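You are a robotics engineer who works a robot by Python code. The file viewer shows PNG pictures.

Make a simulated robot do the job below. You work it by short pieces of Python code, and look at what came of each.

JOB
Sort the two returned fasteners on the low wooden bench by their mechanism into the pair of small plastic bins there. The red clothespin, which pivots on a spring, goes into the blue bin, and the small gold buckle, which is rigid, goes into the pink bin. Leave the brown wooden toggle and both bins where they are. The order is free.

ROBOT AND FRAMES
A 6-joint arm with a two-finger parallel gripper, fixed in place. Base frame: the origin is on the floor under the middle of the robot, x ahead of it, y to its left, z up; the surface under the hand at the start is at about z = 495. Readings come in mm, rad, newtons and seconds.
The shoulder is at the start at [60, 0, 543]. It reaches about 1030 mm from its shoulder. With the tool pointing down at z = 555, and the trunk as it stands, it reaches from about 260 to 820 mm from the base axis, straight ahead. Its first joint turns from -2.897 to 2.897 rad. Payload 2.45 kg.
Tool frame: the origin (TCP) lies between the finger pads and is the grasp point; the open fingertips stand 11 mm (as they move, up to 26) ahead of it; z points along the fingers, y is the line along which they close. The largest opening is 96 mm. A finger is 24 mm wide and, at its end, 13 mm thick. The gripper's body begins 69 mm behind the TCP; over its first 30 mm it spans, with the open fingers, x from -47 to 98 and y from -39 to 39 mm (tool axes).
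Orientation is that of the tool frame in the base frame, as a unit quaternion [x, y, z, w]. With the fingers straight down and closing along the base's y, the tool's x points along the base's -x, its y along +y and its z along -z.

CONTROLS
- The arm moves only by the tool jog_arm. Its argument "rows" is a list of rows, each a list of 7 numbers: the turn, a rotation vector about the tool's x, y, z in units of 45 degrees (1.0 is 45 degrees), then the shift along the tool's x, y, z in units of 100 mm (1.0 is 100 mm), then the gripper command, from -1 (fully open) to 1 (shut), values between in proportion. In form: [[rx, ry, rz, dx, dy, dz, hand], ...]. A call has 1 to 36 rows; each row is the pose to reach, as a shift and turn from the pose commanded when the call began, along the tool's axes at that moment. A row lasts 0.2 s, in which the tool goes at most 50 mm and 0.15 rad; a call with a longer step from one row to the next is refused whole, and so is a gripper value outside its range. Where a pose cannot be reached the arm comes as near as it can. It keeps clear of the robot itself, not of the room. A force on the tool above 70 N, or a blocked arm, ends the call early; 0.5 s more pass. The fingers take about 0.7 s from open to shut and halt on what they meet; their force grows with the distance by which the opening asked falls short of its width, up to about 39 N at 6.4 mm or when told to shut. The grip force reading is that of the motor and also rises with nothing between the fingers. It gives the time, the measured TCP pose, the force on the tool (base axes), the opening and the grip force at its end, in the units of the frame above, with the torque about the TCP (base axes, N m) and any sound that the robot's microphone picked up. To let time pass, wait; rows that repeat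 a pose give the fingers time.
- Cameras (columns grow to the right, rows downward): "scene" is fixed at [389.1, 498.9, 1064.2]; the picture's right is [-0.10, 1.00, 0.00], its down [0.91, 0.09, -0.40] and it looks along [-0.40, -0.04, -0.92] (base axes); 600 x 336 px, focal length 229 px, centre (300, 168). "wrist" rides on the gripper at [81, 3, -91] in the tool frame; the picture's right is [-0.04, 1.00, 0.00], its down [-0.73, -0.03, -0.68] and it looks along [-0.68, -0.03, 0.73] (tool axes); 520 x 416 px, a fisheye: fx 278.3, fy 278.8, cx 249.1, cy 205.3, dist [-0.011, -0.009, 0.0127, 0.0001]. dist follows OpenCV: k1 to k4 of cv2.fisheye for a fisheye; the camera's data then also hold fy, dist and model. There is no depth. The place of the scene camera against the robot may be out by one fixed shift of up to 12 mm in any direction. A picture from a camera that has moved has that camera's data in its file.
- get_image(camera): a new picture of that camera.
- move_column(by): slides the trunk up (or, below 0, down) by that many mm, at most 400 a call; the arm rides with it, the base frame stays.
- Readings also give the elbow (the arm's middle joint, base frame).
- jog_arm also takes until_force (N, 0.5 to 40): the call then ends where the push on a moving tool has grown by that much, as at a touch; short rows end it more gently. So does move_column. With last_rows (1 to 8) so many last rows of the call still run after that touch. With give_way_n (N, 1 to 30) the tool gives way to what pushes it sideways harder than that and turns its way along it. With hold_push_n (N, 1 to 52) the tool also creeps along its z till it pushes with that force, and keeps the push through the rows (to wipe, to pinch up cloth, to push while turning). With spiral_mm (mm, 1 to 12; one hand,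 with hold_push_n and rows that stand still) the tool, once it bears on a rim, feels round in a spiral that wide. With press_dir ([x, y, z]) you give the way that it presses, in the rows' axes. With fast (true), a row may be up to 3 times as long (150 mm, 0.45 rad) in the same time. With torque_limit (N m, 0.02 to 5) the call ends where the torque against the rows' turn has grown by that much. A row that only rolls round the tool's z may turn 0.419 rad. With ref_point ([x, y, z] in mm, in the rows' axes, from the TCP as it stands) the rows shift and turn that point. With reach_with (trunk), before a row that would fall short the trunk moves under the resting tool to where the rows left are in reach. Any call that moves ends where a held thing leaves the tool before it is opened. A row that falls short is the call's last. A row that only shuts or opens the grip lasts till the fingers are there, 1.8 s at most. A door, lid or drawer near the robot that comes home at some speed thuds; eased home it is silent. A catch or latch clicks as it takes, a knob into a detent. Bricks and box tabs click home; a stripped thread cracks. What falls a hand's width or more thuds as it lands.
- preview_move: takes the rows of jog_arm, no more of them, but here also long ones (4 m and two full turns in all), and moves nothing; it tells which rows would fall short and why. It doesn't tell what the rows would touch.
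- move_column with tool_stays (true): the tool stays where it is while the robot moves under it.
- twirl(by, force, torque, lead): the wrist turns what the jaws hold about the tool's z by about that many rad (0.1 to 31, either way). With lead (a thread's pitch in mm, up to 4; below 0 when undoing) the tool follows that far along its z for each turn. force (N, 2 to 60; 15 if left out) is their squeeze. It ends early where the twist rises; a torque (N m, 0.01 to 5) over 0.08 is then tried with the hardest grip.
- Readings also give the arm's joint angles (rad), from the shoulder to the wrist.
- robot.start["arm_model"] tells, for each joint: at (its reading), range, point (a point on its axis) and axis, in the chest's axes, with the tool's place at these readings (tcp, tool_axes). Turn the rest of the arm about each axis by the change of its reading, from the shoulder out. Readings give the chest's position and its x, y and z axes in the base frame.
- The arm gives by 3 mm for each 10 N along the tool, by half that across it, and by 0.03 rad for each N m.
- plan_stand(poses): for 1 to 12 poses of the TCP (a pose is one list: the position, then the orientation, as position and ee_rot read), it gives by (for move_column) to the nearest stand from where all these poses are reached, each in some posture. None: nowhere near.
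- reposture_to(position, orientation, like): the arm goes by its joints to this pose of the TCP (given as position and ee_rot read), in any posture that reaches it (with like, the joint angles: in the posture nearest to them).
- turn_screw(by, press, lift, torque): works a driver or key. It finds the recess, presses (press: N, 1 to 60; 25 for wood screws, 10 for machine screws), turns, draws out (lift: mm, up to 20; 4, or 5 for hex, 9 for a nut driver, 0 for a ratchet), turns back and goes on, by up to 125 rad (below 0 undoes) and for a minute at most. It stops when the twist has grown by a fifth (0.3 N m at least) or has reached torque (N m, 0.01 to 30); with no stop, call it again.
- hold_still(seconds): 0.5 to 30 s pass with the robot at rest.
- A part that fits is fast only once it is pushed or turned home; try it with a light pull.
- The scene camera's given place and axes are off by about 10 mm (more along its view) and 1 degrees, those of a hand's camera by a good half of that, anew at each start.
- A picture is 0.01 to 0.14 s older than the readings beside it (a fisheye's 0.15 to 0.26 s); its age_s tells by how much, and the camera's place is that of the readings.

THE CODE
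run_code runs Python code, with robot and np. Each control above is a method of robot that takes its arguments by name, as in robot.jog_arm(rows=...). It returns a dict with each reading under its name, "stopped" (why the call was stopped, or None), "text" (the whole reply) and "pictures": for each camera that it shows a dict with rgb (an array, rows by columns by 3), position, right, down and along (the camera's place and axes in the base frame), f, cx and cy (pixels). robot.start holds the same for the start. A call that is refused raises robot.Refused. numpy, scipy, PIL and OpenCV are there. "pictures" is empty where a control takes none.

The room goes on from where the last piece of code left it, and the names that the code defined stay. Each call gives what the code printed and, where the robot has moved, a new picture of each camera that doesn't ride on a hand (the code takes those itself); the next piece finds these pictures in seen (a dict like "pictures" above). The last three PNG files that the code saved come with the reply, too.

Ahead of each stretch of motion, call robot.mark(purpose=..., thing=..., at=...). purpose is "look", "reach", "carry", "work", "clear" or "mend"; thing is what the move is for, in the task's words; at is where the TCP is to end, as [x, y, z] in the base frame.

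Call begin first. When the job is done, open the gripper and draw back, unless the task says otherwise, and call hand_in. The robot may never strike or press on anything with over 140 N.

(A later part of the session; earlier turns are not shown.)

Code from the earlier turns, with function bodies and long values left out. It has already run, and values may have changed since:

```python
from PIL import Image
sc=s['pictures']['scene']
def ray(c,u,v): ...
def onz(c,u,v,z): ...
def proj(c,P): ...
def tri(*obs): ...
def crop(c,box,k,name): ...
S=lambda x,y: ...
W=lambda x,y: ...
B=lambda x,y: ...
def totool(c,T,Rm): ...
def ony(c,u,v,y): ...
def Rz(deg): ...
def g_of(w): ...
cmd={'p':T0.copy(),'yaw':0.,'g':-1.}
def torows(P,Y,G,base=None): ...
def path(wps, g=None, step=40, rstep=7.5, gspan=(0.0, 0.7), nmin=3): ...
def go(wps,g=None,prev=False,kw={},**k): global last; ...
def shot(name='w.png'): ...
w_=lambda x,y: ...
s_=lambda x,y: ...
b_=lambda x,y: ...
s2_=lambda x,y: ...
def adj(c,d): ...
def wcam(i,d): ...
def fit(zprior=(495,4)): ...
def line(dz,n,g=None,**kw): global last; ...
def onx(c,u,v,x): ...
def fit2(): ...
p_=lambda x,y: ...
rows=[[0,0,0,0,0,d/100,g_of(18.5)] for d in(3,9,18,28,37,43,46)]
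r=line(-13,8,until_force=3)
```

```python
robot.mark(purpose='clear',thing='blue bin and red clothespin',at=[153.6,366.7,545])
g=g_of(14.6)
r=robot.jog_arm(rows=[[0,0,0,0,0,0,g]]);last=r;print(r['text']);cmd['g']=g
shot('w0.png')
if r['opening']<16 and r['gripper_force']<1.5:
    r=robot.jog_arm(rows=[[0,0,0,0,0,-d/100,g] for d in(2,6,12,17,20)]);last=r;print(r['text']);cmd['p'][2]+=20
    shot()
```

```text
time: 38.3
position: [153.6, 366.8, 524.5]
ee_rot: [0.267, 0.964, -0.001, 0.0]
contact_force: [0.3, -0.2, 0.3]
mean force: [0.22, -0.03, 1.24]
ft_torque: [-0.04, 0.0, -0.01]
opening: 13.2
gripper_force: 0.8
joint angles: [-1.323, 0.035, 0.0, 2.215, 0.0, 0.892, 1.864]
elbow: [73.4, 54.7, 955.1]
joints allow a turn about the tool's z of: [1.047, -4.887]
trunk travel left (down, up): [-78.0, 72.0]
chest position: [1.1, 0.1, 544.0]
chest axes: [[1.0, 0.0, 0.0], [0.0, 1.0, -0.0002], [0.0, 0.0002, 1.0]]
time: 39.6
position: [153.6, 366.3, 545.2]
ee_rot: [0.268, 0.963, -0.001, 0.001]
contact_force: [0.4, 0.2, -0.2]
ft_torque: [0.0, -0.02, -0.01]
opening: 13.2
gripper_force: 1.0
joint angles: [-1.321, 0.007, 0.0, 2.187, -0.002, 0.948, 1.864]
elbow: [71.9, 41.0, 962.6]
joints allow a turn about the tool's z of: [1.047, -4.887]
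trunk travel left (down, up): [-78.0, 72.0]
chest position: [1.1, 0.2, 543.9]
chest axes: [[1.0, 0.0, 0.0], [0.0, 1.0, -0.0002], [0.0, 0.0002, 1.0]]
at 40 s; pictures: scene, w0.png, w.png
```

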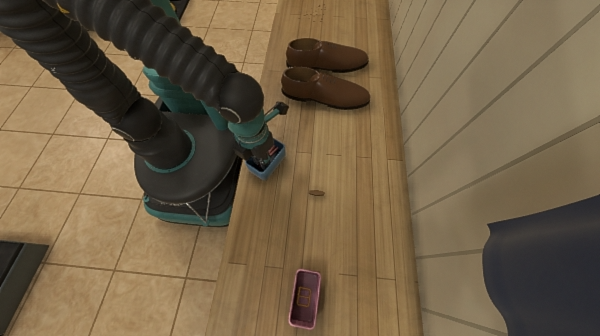

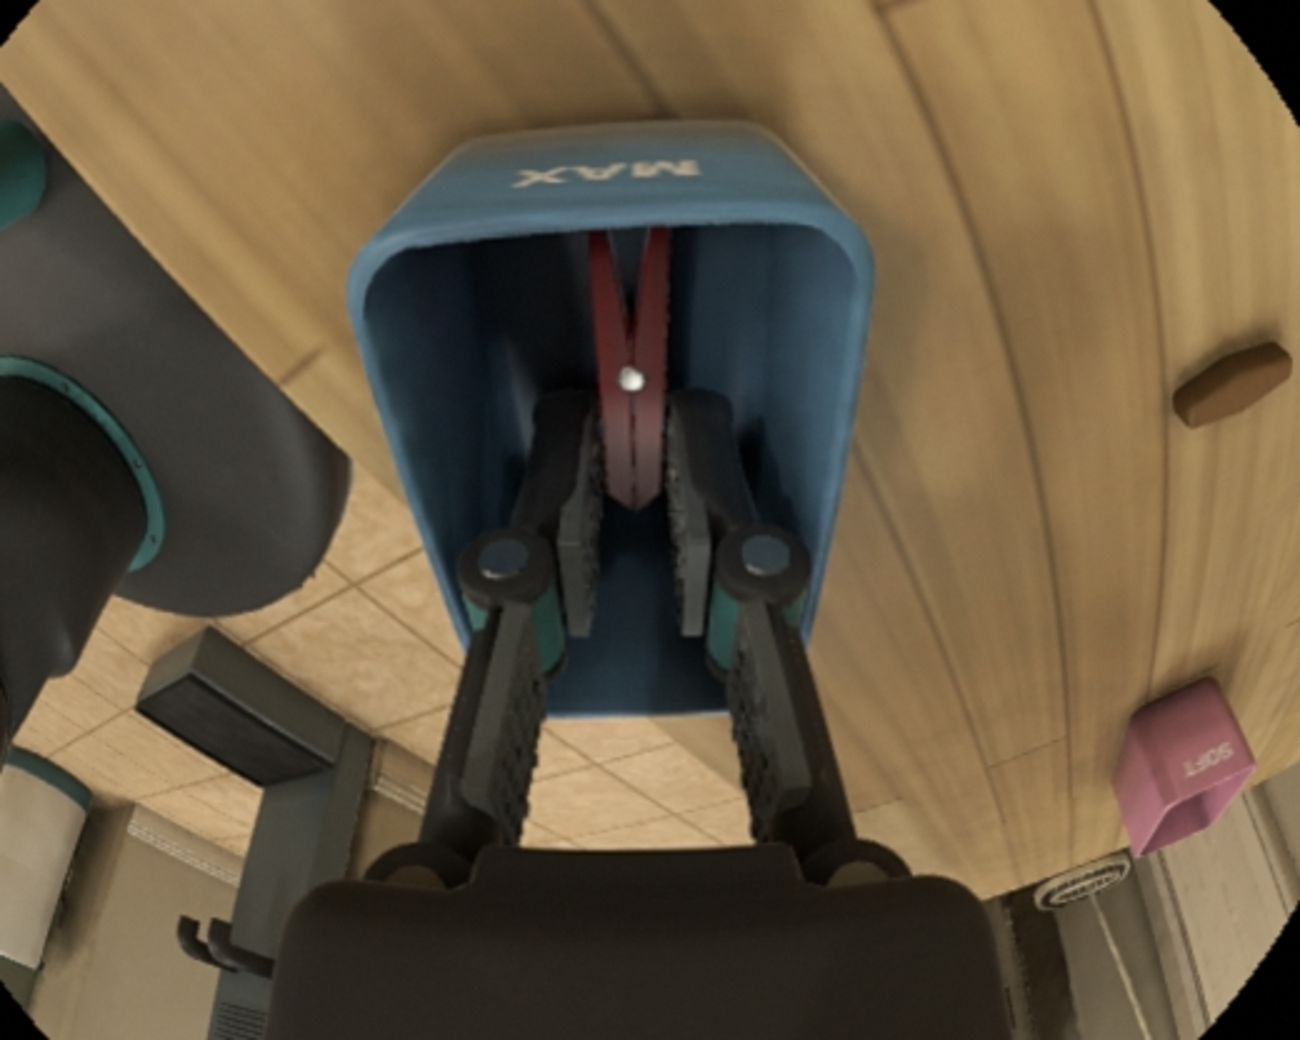

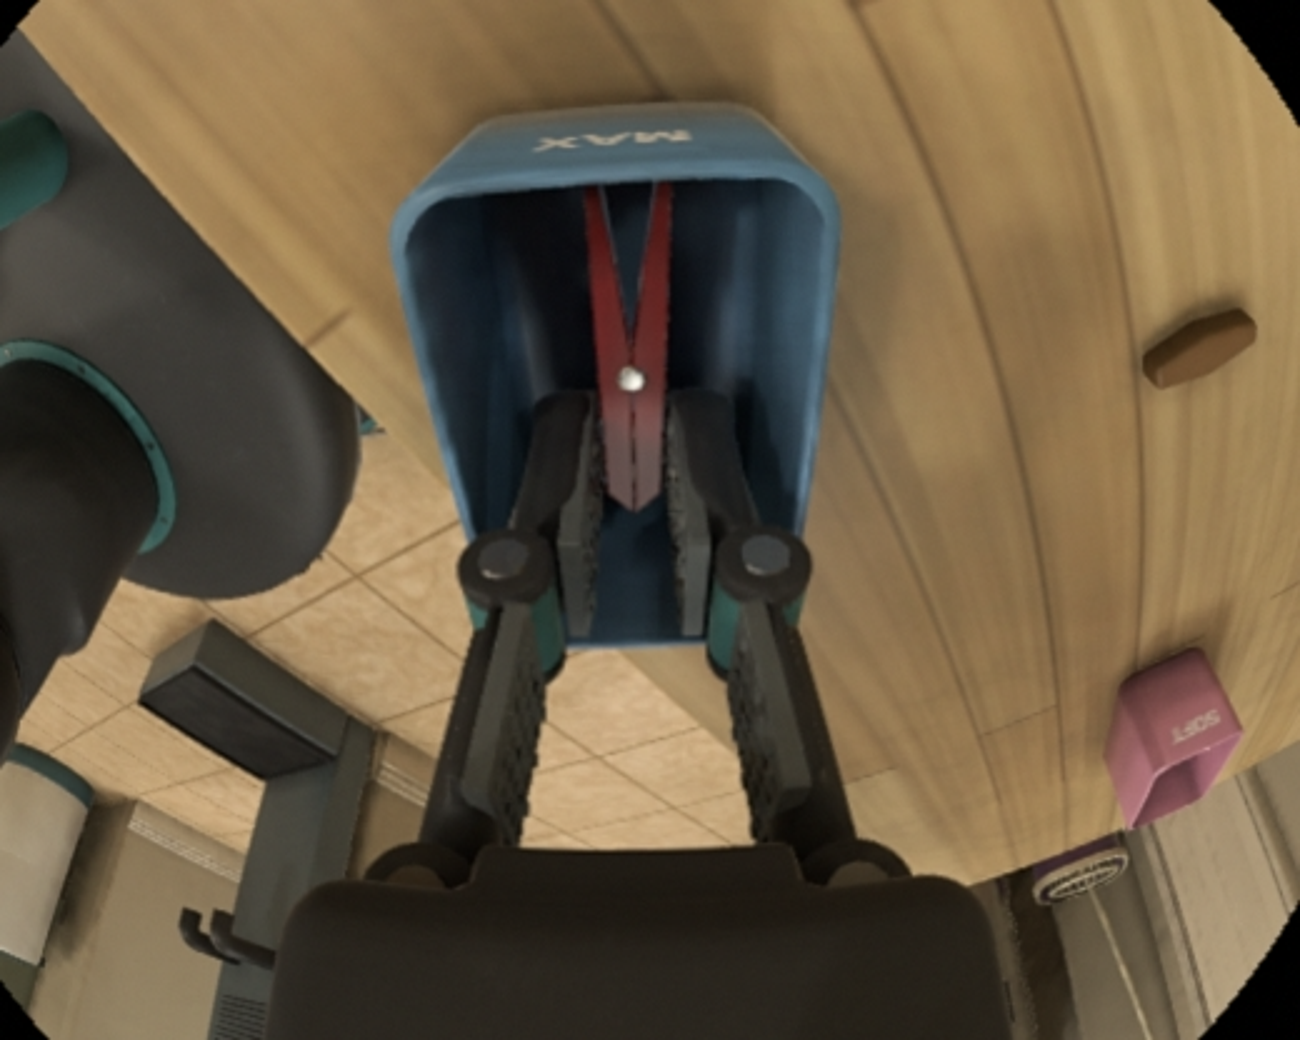

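```python
robot.mark(purpose='mend',thing='red clothespin',at=[153.2,365.8,532])
g=cmd['g']
r=robot.jog_arm(rows=[[0,0,0,0,-0.008*min(1,d/6),d/100,g] for d in(2,6,10,12.5,13)]);last=r;print(r['text'])
cmd['p']=cmd['p']+Rz(-31).apply([0,-.8,13])
g=g_of(18);r=robot.jog_arm(rows=[[0,0,0,0,0,0,g]]);last=r;print(r['text']);cmd['g']=g
shot()
```

```text
time: 40.7
position: [154.1, 366.4, 532.4]
ee_rot: [0.267, 0.964, -0.001, 0.0]
contact_force: [-0.5, 0.8, 0.1]
ft_torque: [0.0, 0.02, 0.02]
opening: 13.2
gripper_force: 1.1
joint angles: [-1.323, 0.024, 0.0, 2.208, -0.002, 0.911, 1.866]
elbow: [71.2, 48.0, 957.9]
joints allow a turn about the tool's z of: [1.047, -4.887]
trunk travel left (down, up): [-78.0, 72.0]
chest position: [1.1, 0.2, 543.9]
chest axes: [[1.0, 0.0, 0.0], [0.0, 1.0, -0.0003], [0.0, 0.0003, 1.0]]
time: 41.5
position: [154.0, 366.5, 532.4]
ee_rot: [0.267, 0.964, -0.001, 0.0]
contact_force: [0.3, -0.6, -0.5]
mean force: [-0.02, 0.08, -0.09]
ft_torque: [0.01, 0.01, 0.02]
opening: 17.9
gripper_force: 0.0
joint angles: [-1.323, 0.024, 0.0, 2.208, -0.002, 0.911, 1.866]
elbow: [71.2, 48.0, 957.9]
joints allow a turn about the tool's z of: [1.047, -4.887]
trunk travel left (down, up): [-78.0, 72.0]
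chest position: [1.1, 0.2, 543.9]
chest axes: [[1.0, 0.0, 0.0], [0.0, 1.0, -0.0002], [0.0, 0.0002, 1.0]]
at 42 s; pictures: scene, w.png
```

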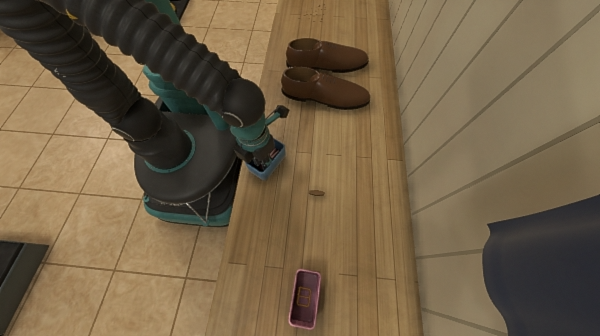

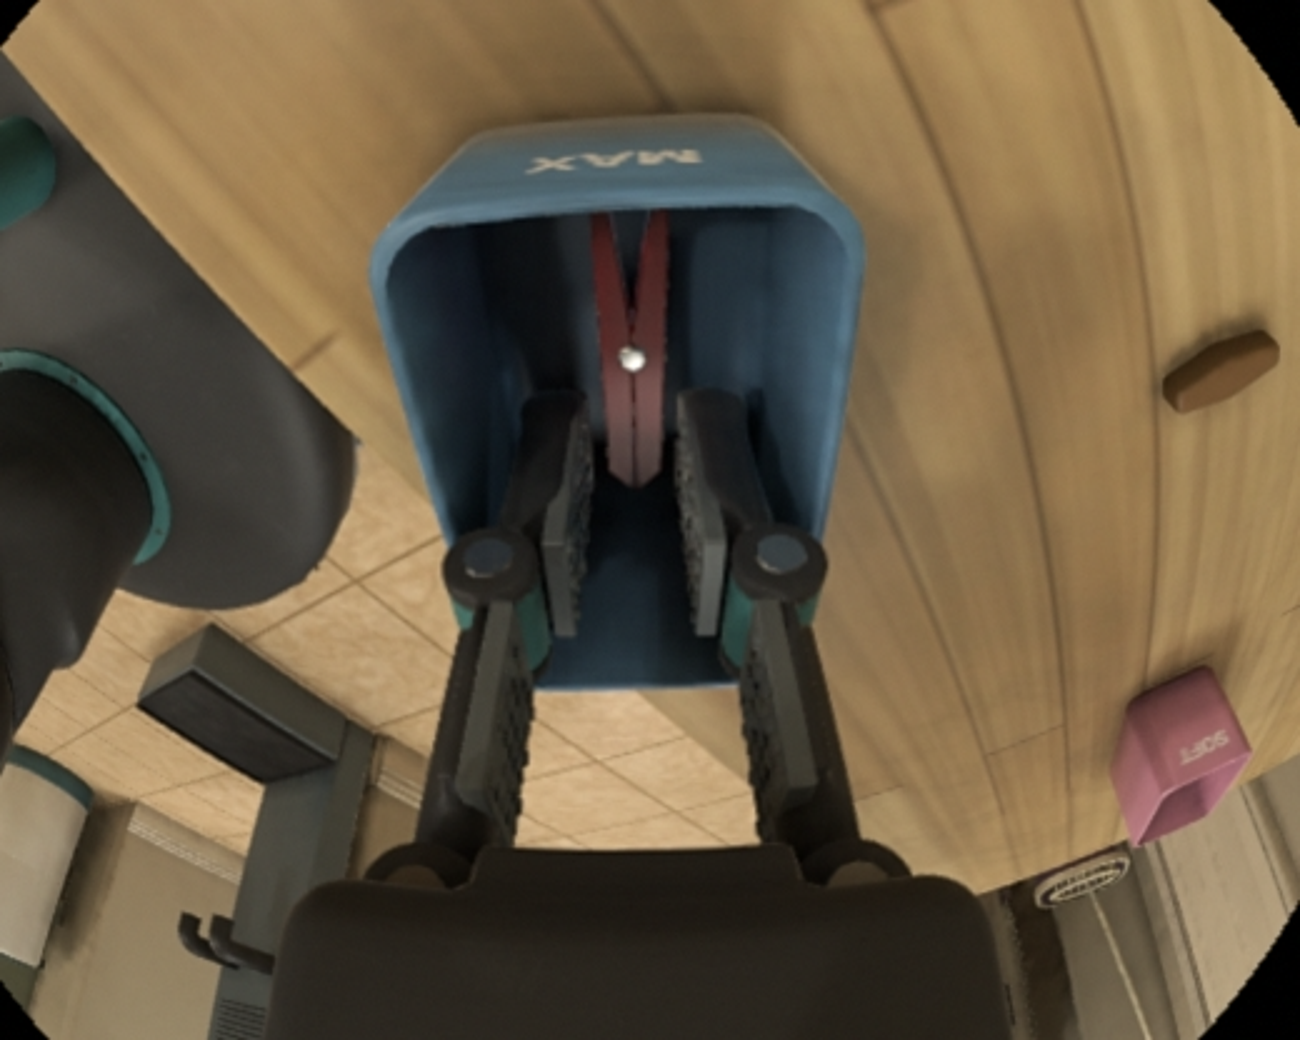

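```python
robot.mark(purpose='clear',thing='red clothespin',at=[154,366.5,582])
r=robot.jog_arm(rows=[[0,0,0,0,0,-d/100,g] for d in(3,10,22,37,50)]);last=r;print(r['text']);cmd['p'][2]+=50
shot()
```

```text
time: 42.9
position: [152.8, 365.3, 582.2]
ee_rot: [0.267, 0.964, 0.0, 0.0]
contact_force: [0.4, -0.3, -0.3]
ft_torque: [-0.01, -0.02, -0.02]
opening: 17.9
gripper_force: 0.0
joint angles: [-1.323, -0.038, 0.0, 2.129, -0.002, 1.052, 1.866]
elbow: [63.5, 23.7, 960.3]
joints allow a turn about the tool's z of: [1.047, -4.887]
trunk travel left (down, up): [-78.0, 72.0]
chest position: [1.1, 0.2, 543.9]
chest axes: [[1.0, 0.0, 0.0], [0.0, 1.0, -0.0002], [0.0, 0.0002, 1.0]]
at 43 s; pictures: scene, w.png
```

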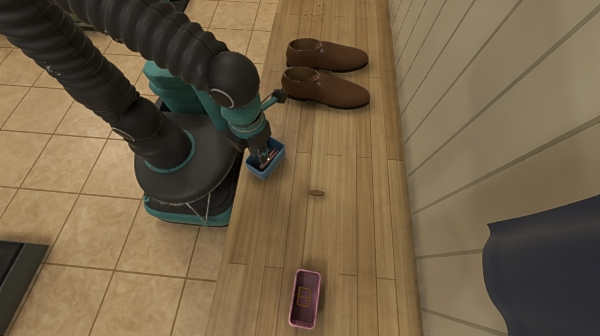

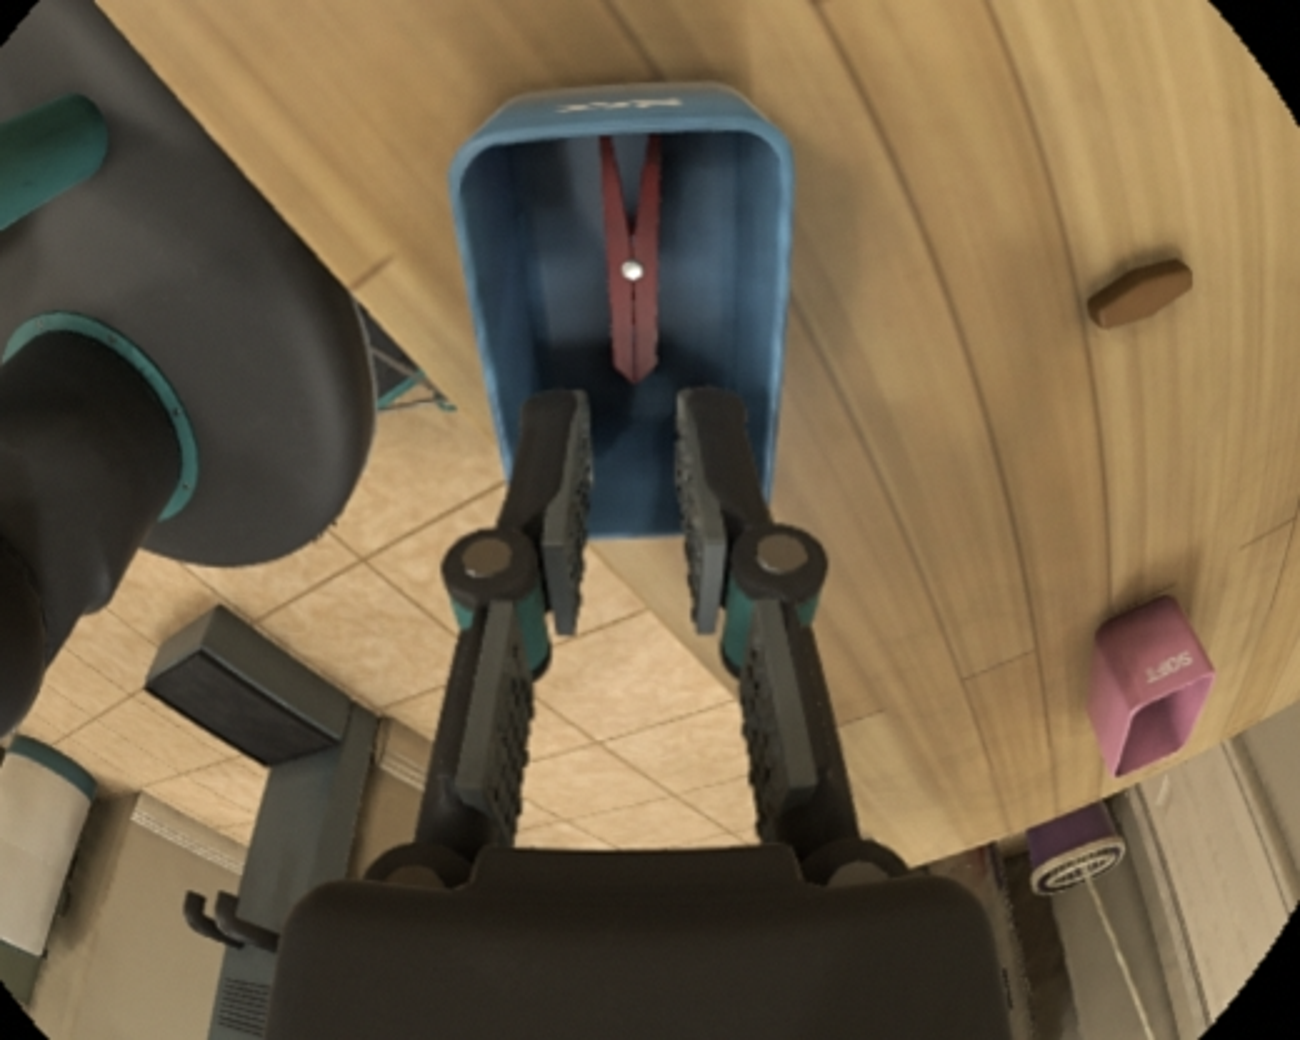

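```python
robot.mark(purpose='clear',thing='red clothespin',at=[165,410,730])
r=go([(154,369,625,-31),(165,410,730,-31)],g=-1,gspan=(.25,.9))
shot()
f=robot.get_image(camera='scene')['pictures']['scene']
a,b=[Image.fromarray(c['rgb']).crop((230,125,360,336)).resize((650,1055),Image.BICUBIC) for c in(sc,f)]
Image.fromarray(np.hstack([a,b])).save('s2.png')
```

```text
time: 44.5
position: [164.1, 408.7, 731.9]
ee_rot: [0.268, 0.963, 0.002, 0.001]
contact_force: [-0.5, -0.7, 0.0]
ft_torque: [0.02, -0.01, -0.03]
opening: 95.8
gripper_force: 0.1
joint angles: [-1.323, -0.01, 0.0, 1.7, 0.0, 1.449, 1.864]
elbow: [68.6, 33.3, 957.6]
joints allow a turn about the tool's z of: [1.047, -4.887]
trunk travel left (down, up): [-78.0, 72.0]
chest position: [1.1, 0.2, 543.9]
chest axes: [[1.0, 0.0, 0.0], [0.0, 1.0, -0.0002], [0.0, 0.0002, 1.0]]
at 44 s; pictures: scene, w.png, s2.png
```

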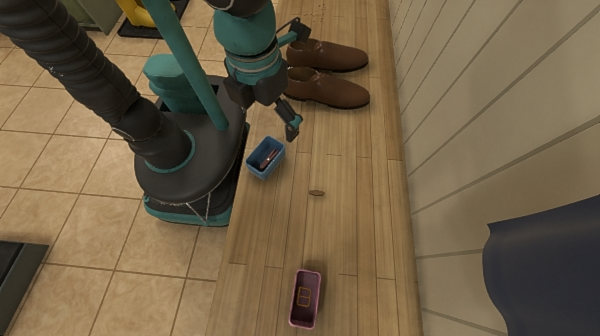

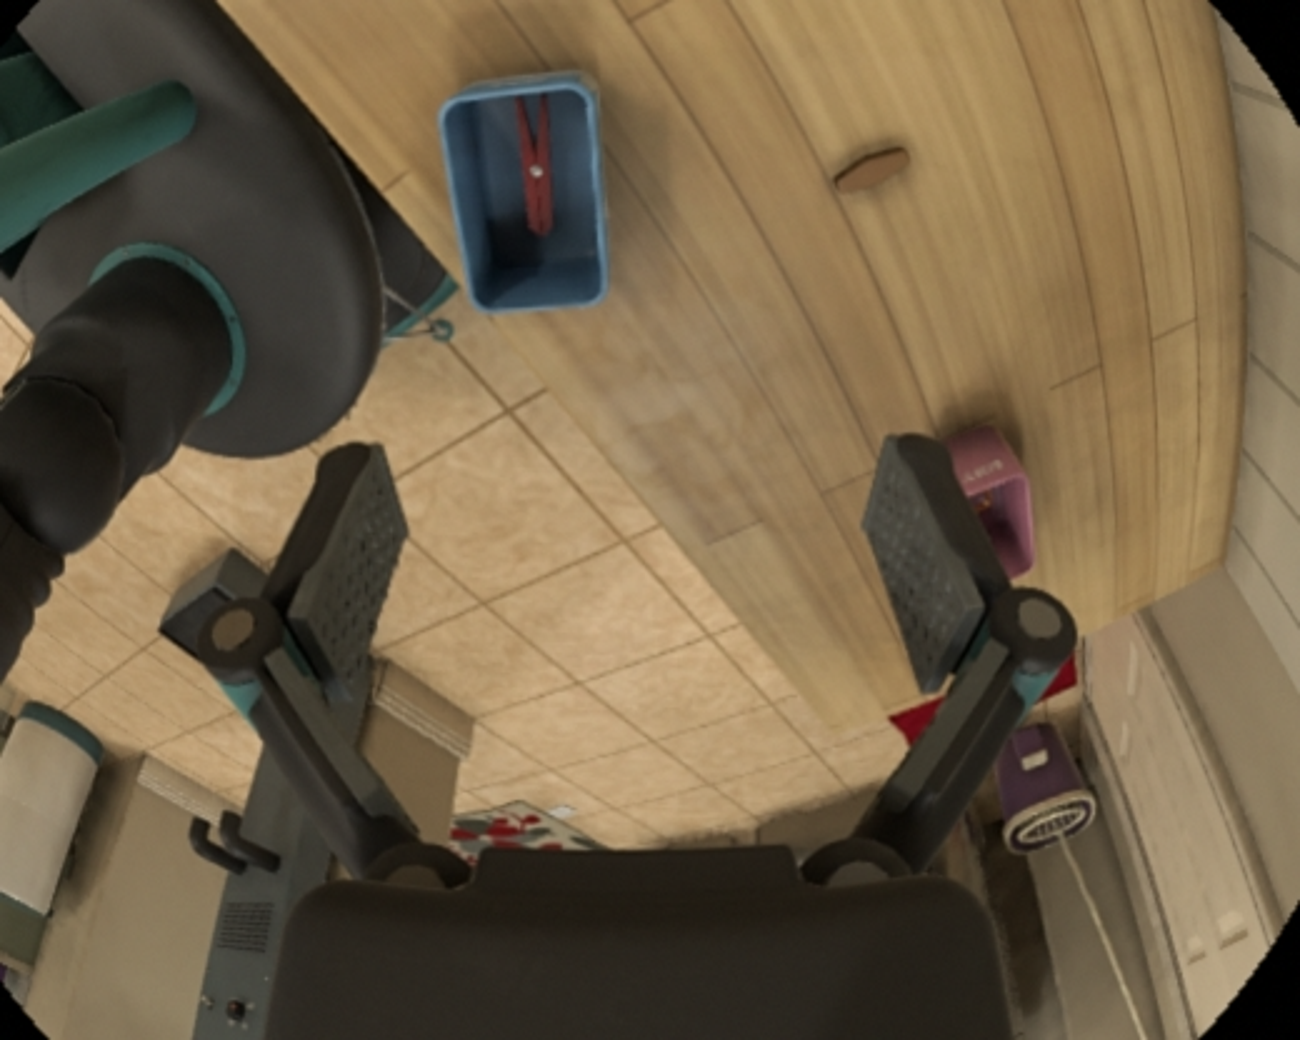

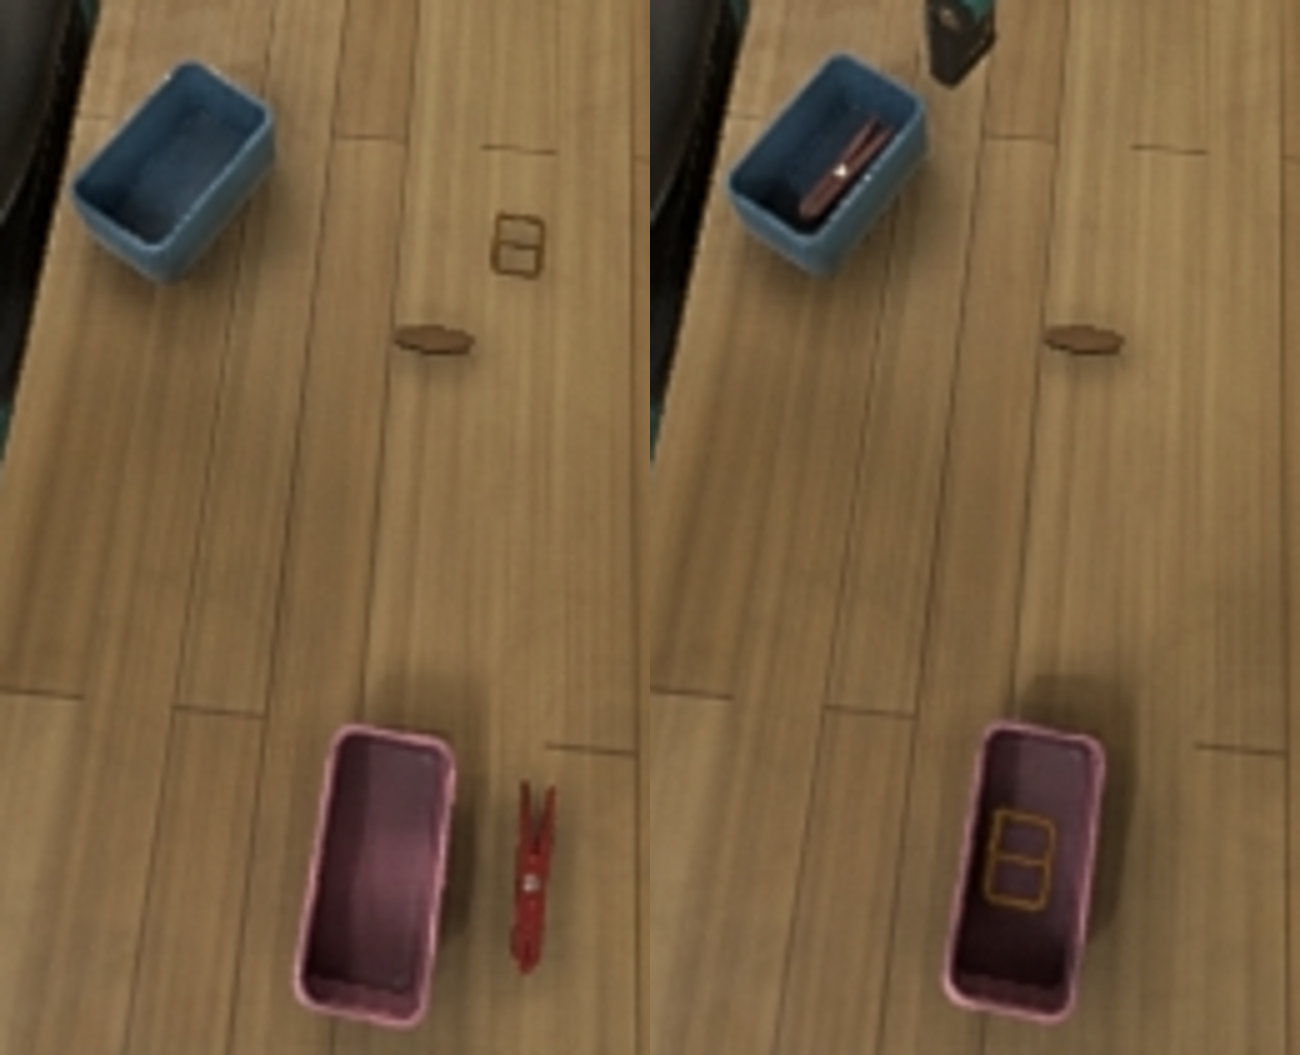

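Request:
hand_in()

```text
Handed in.
```

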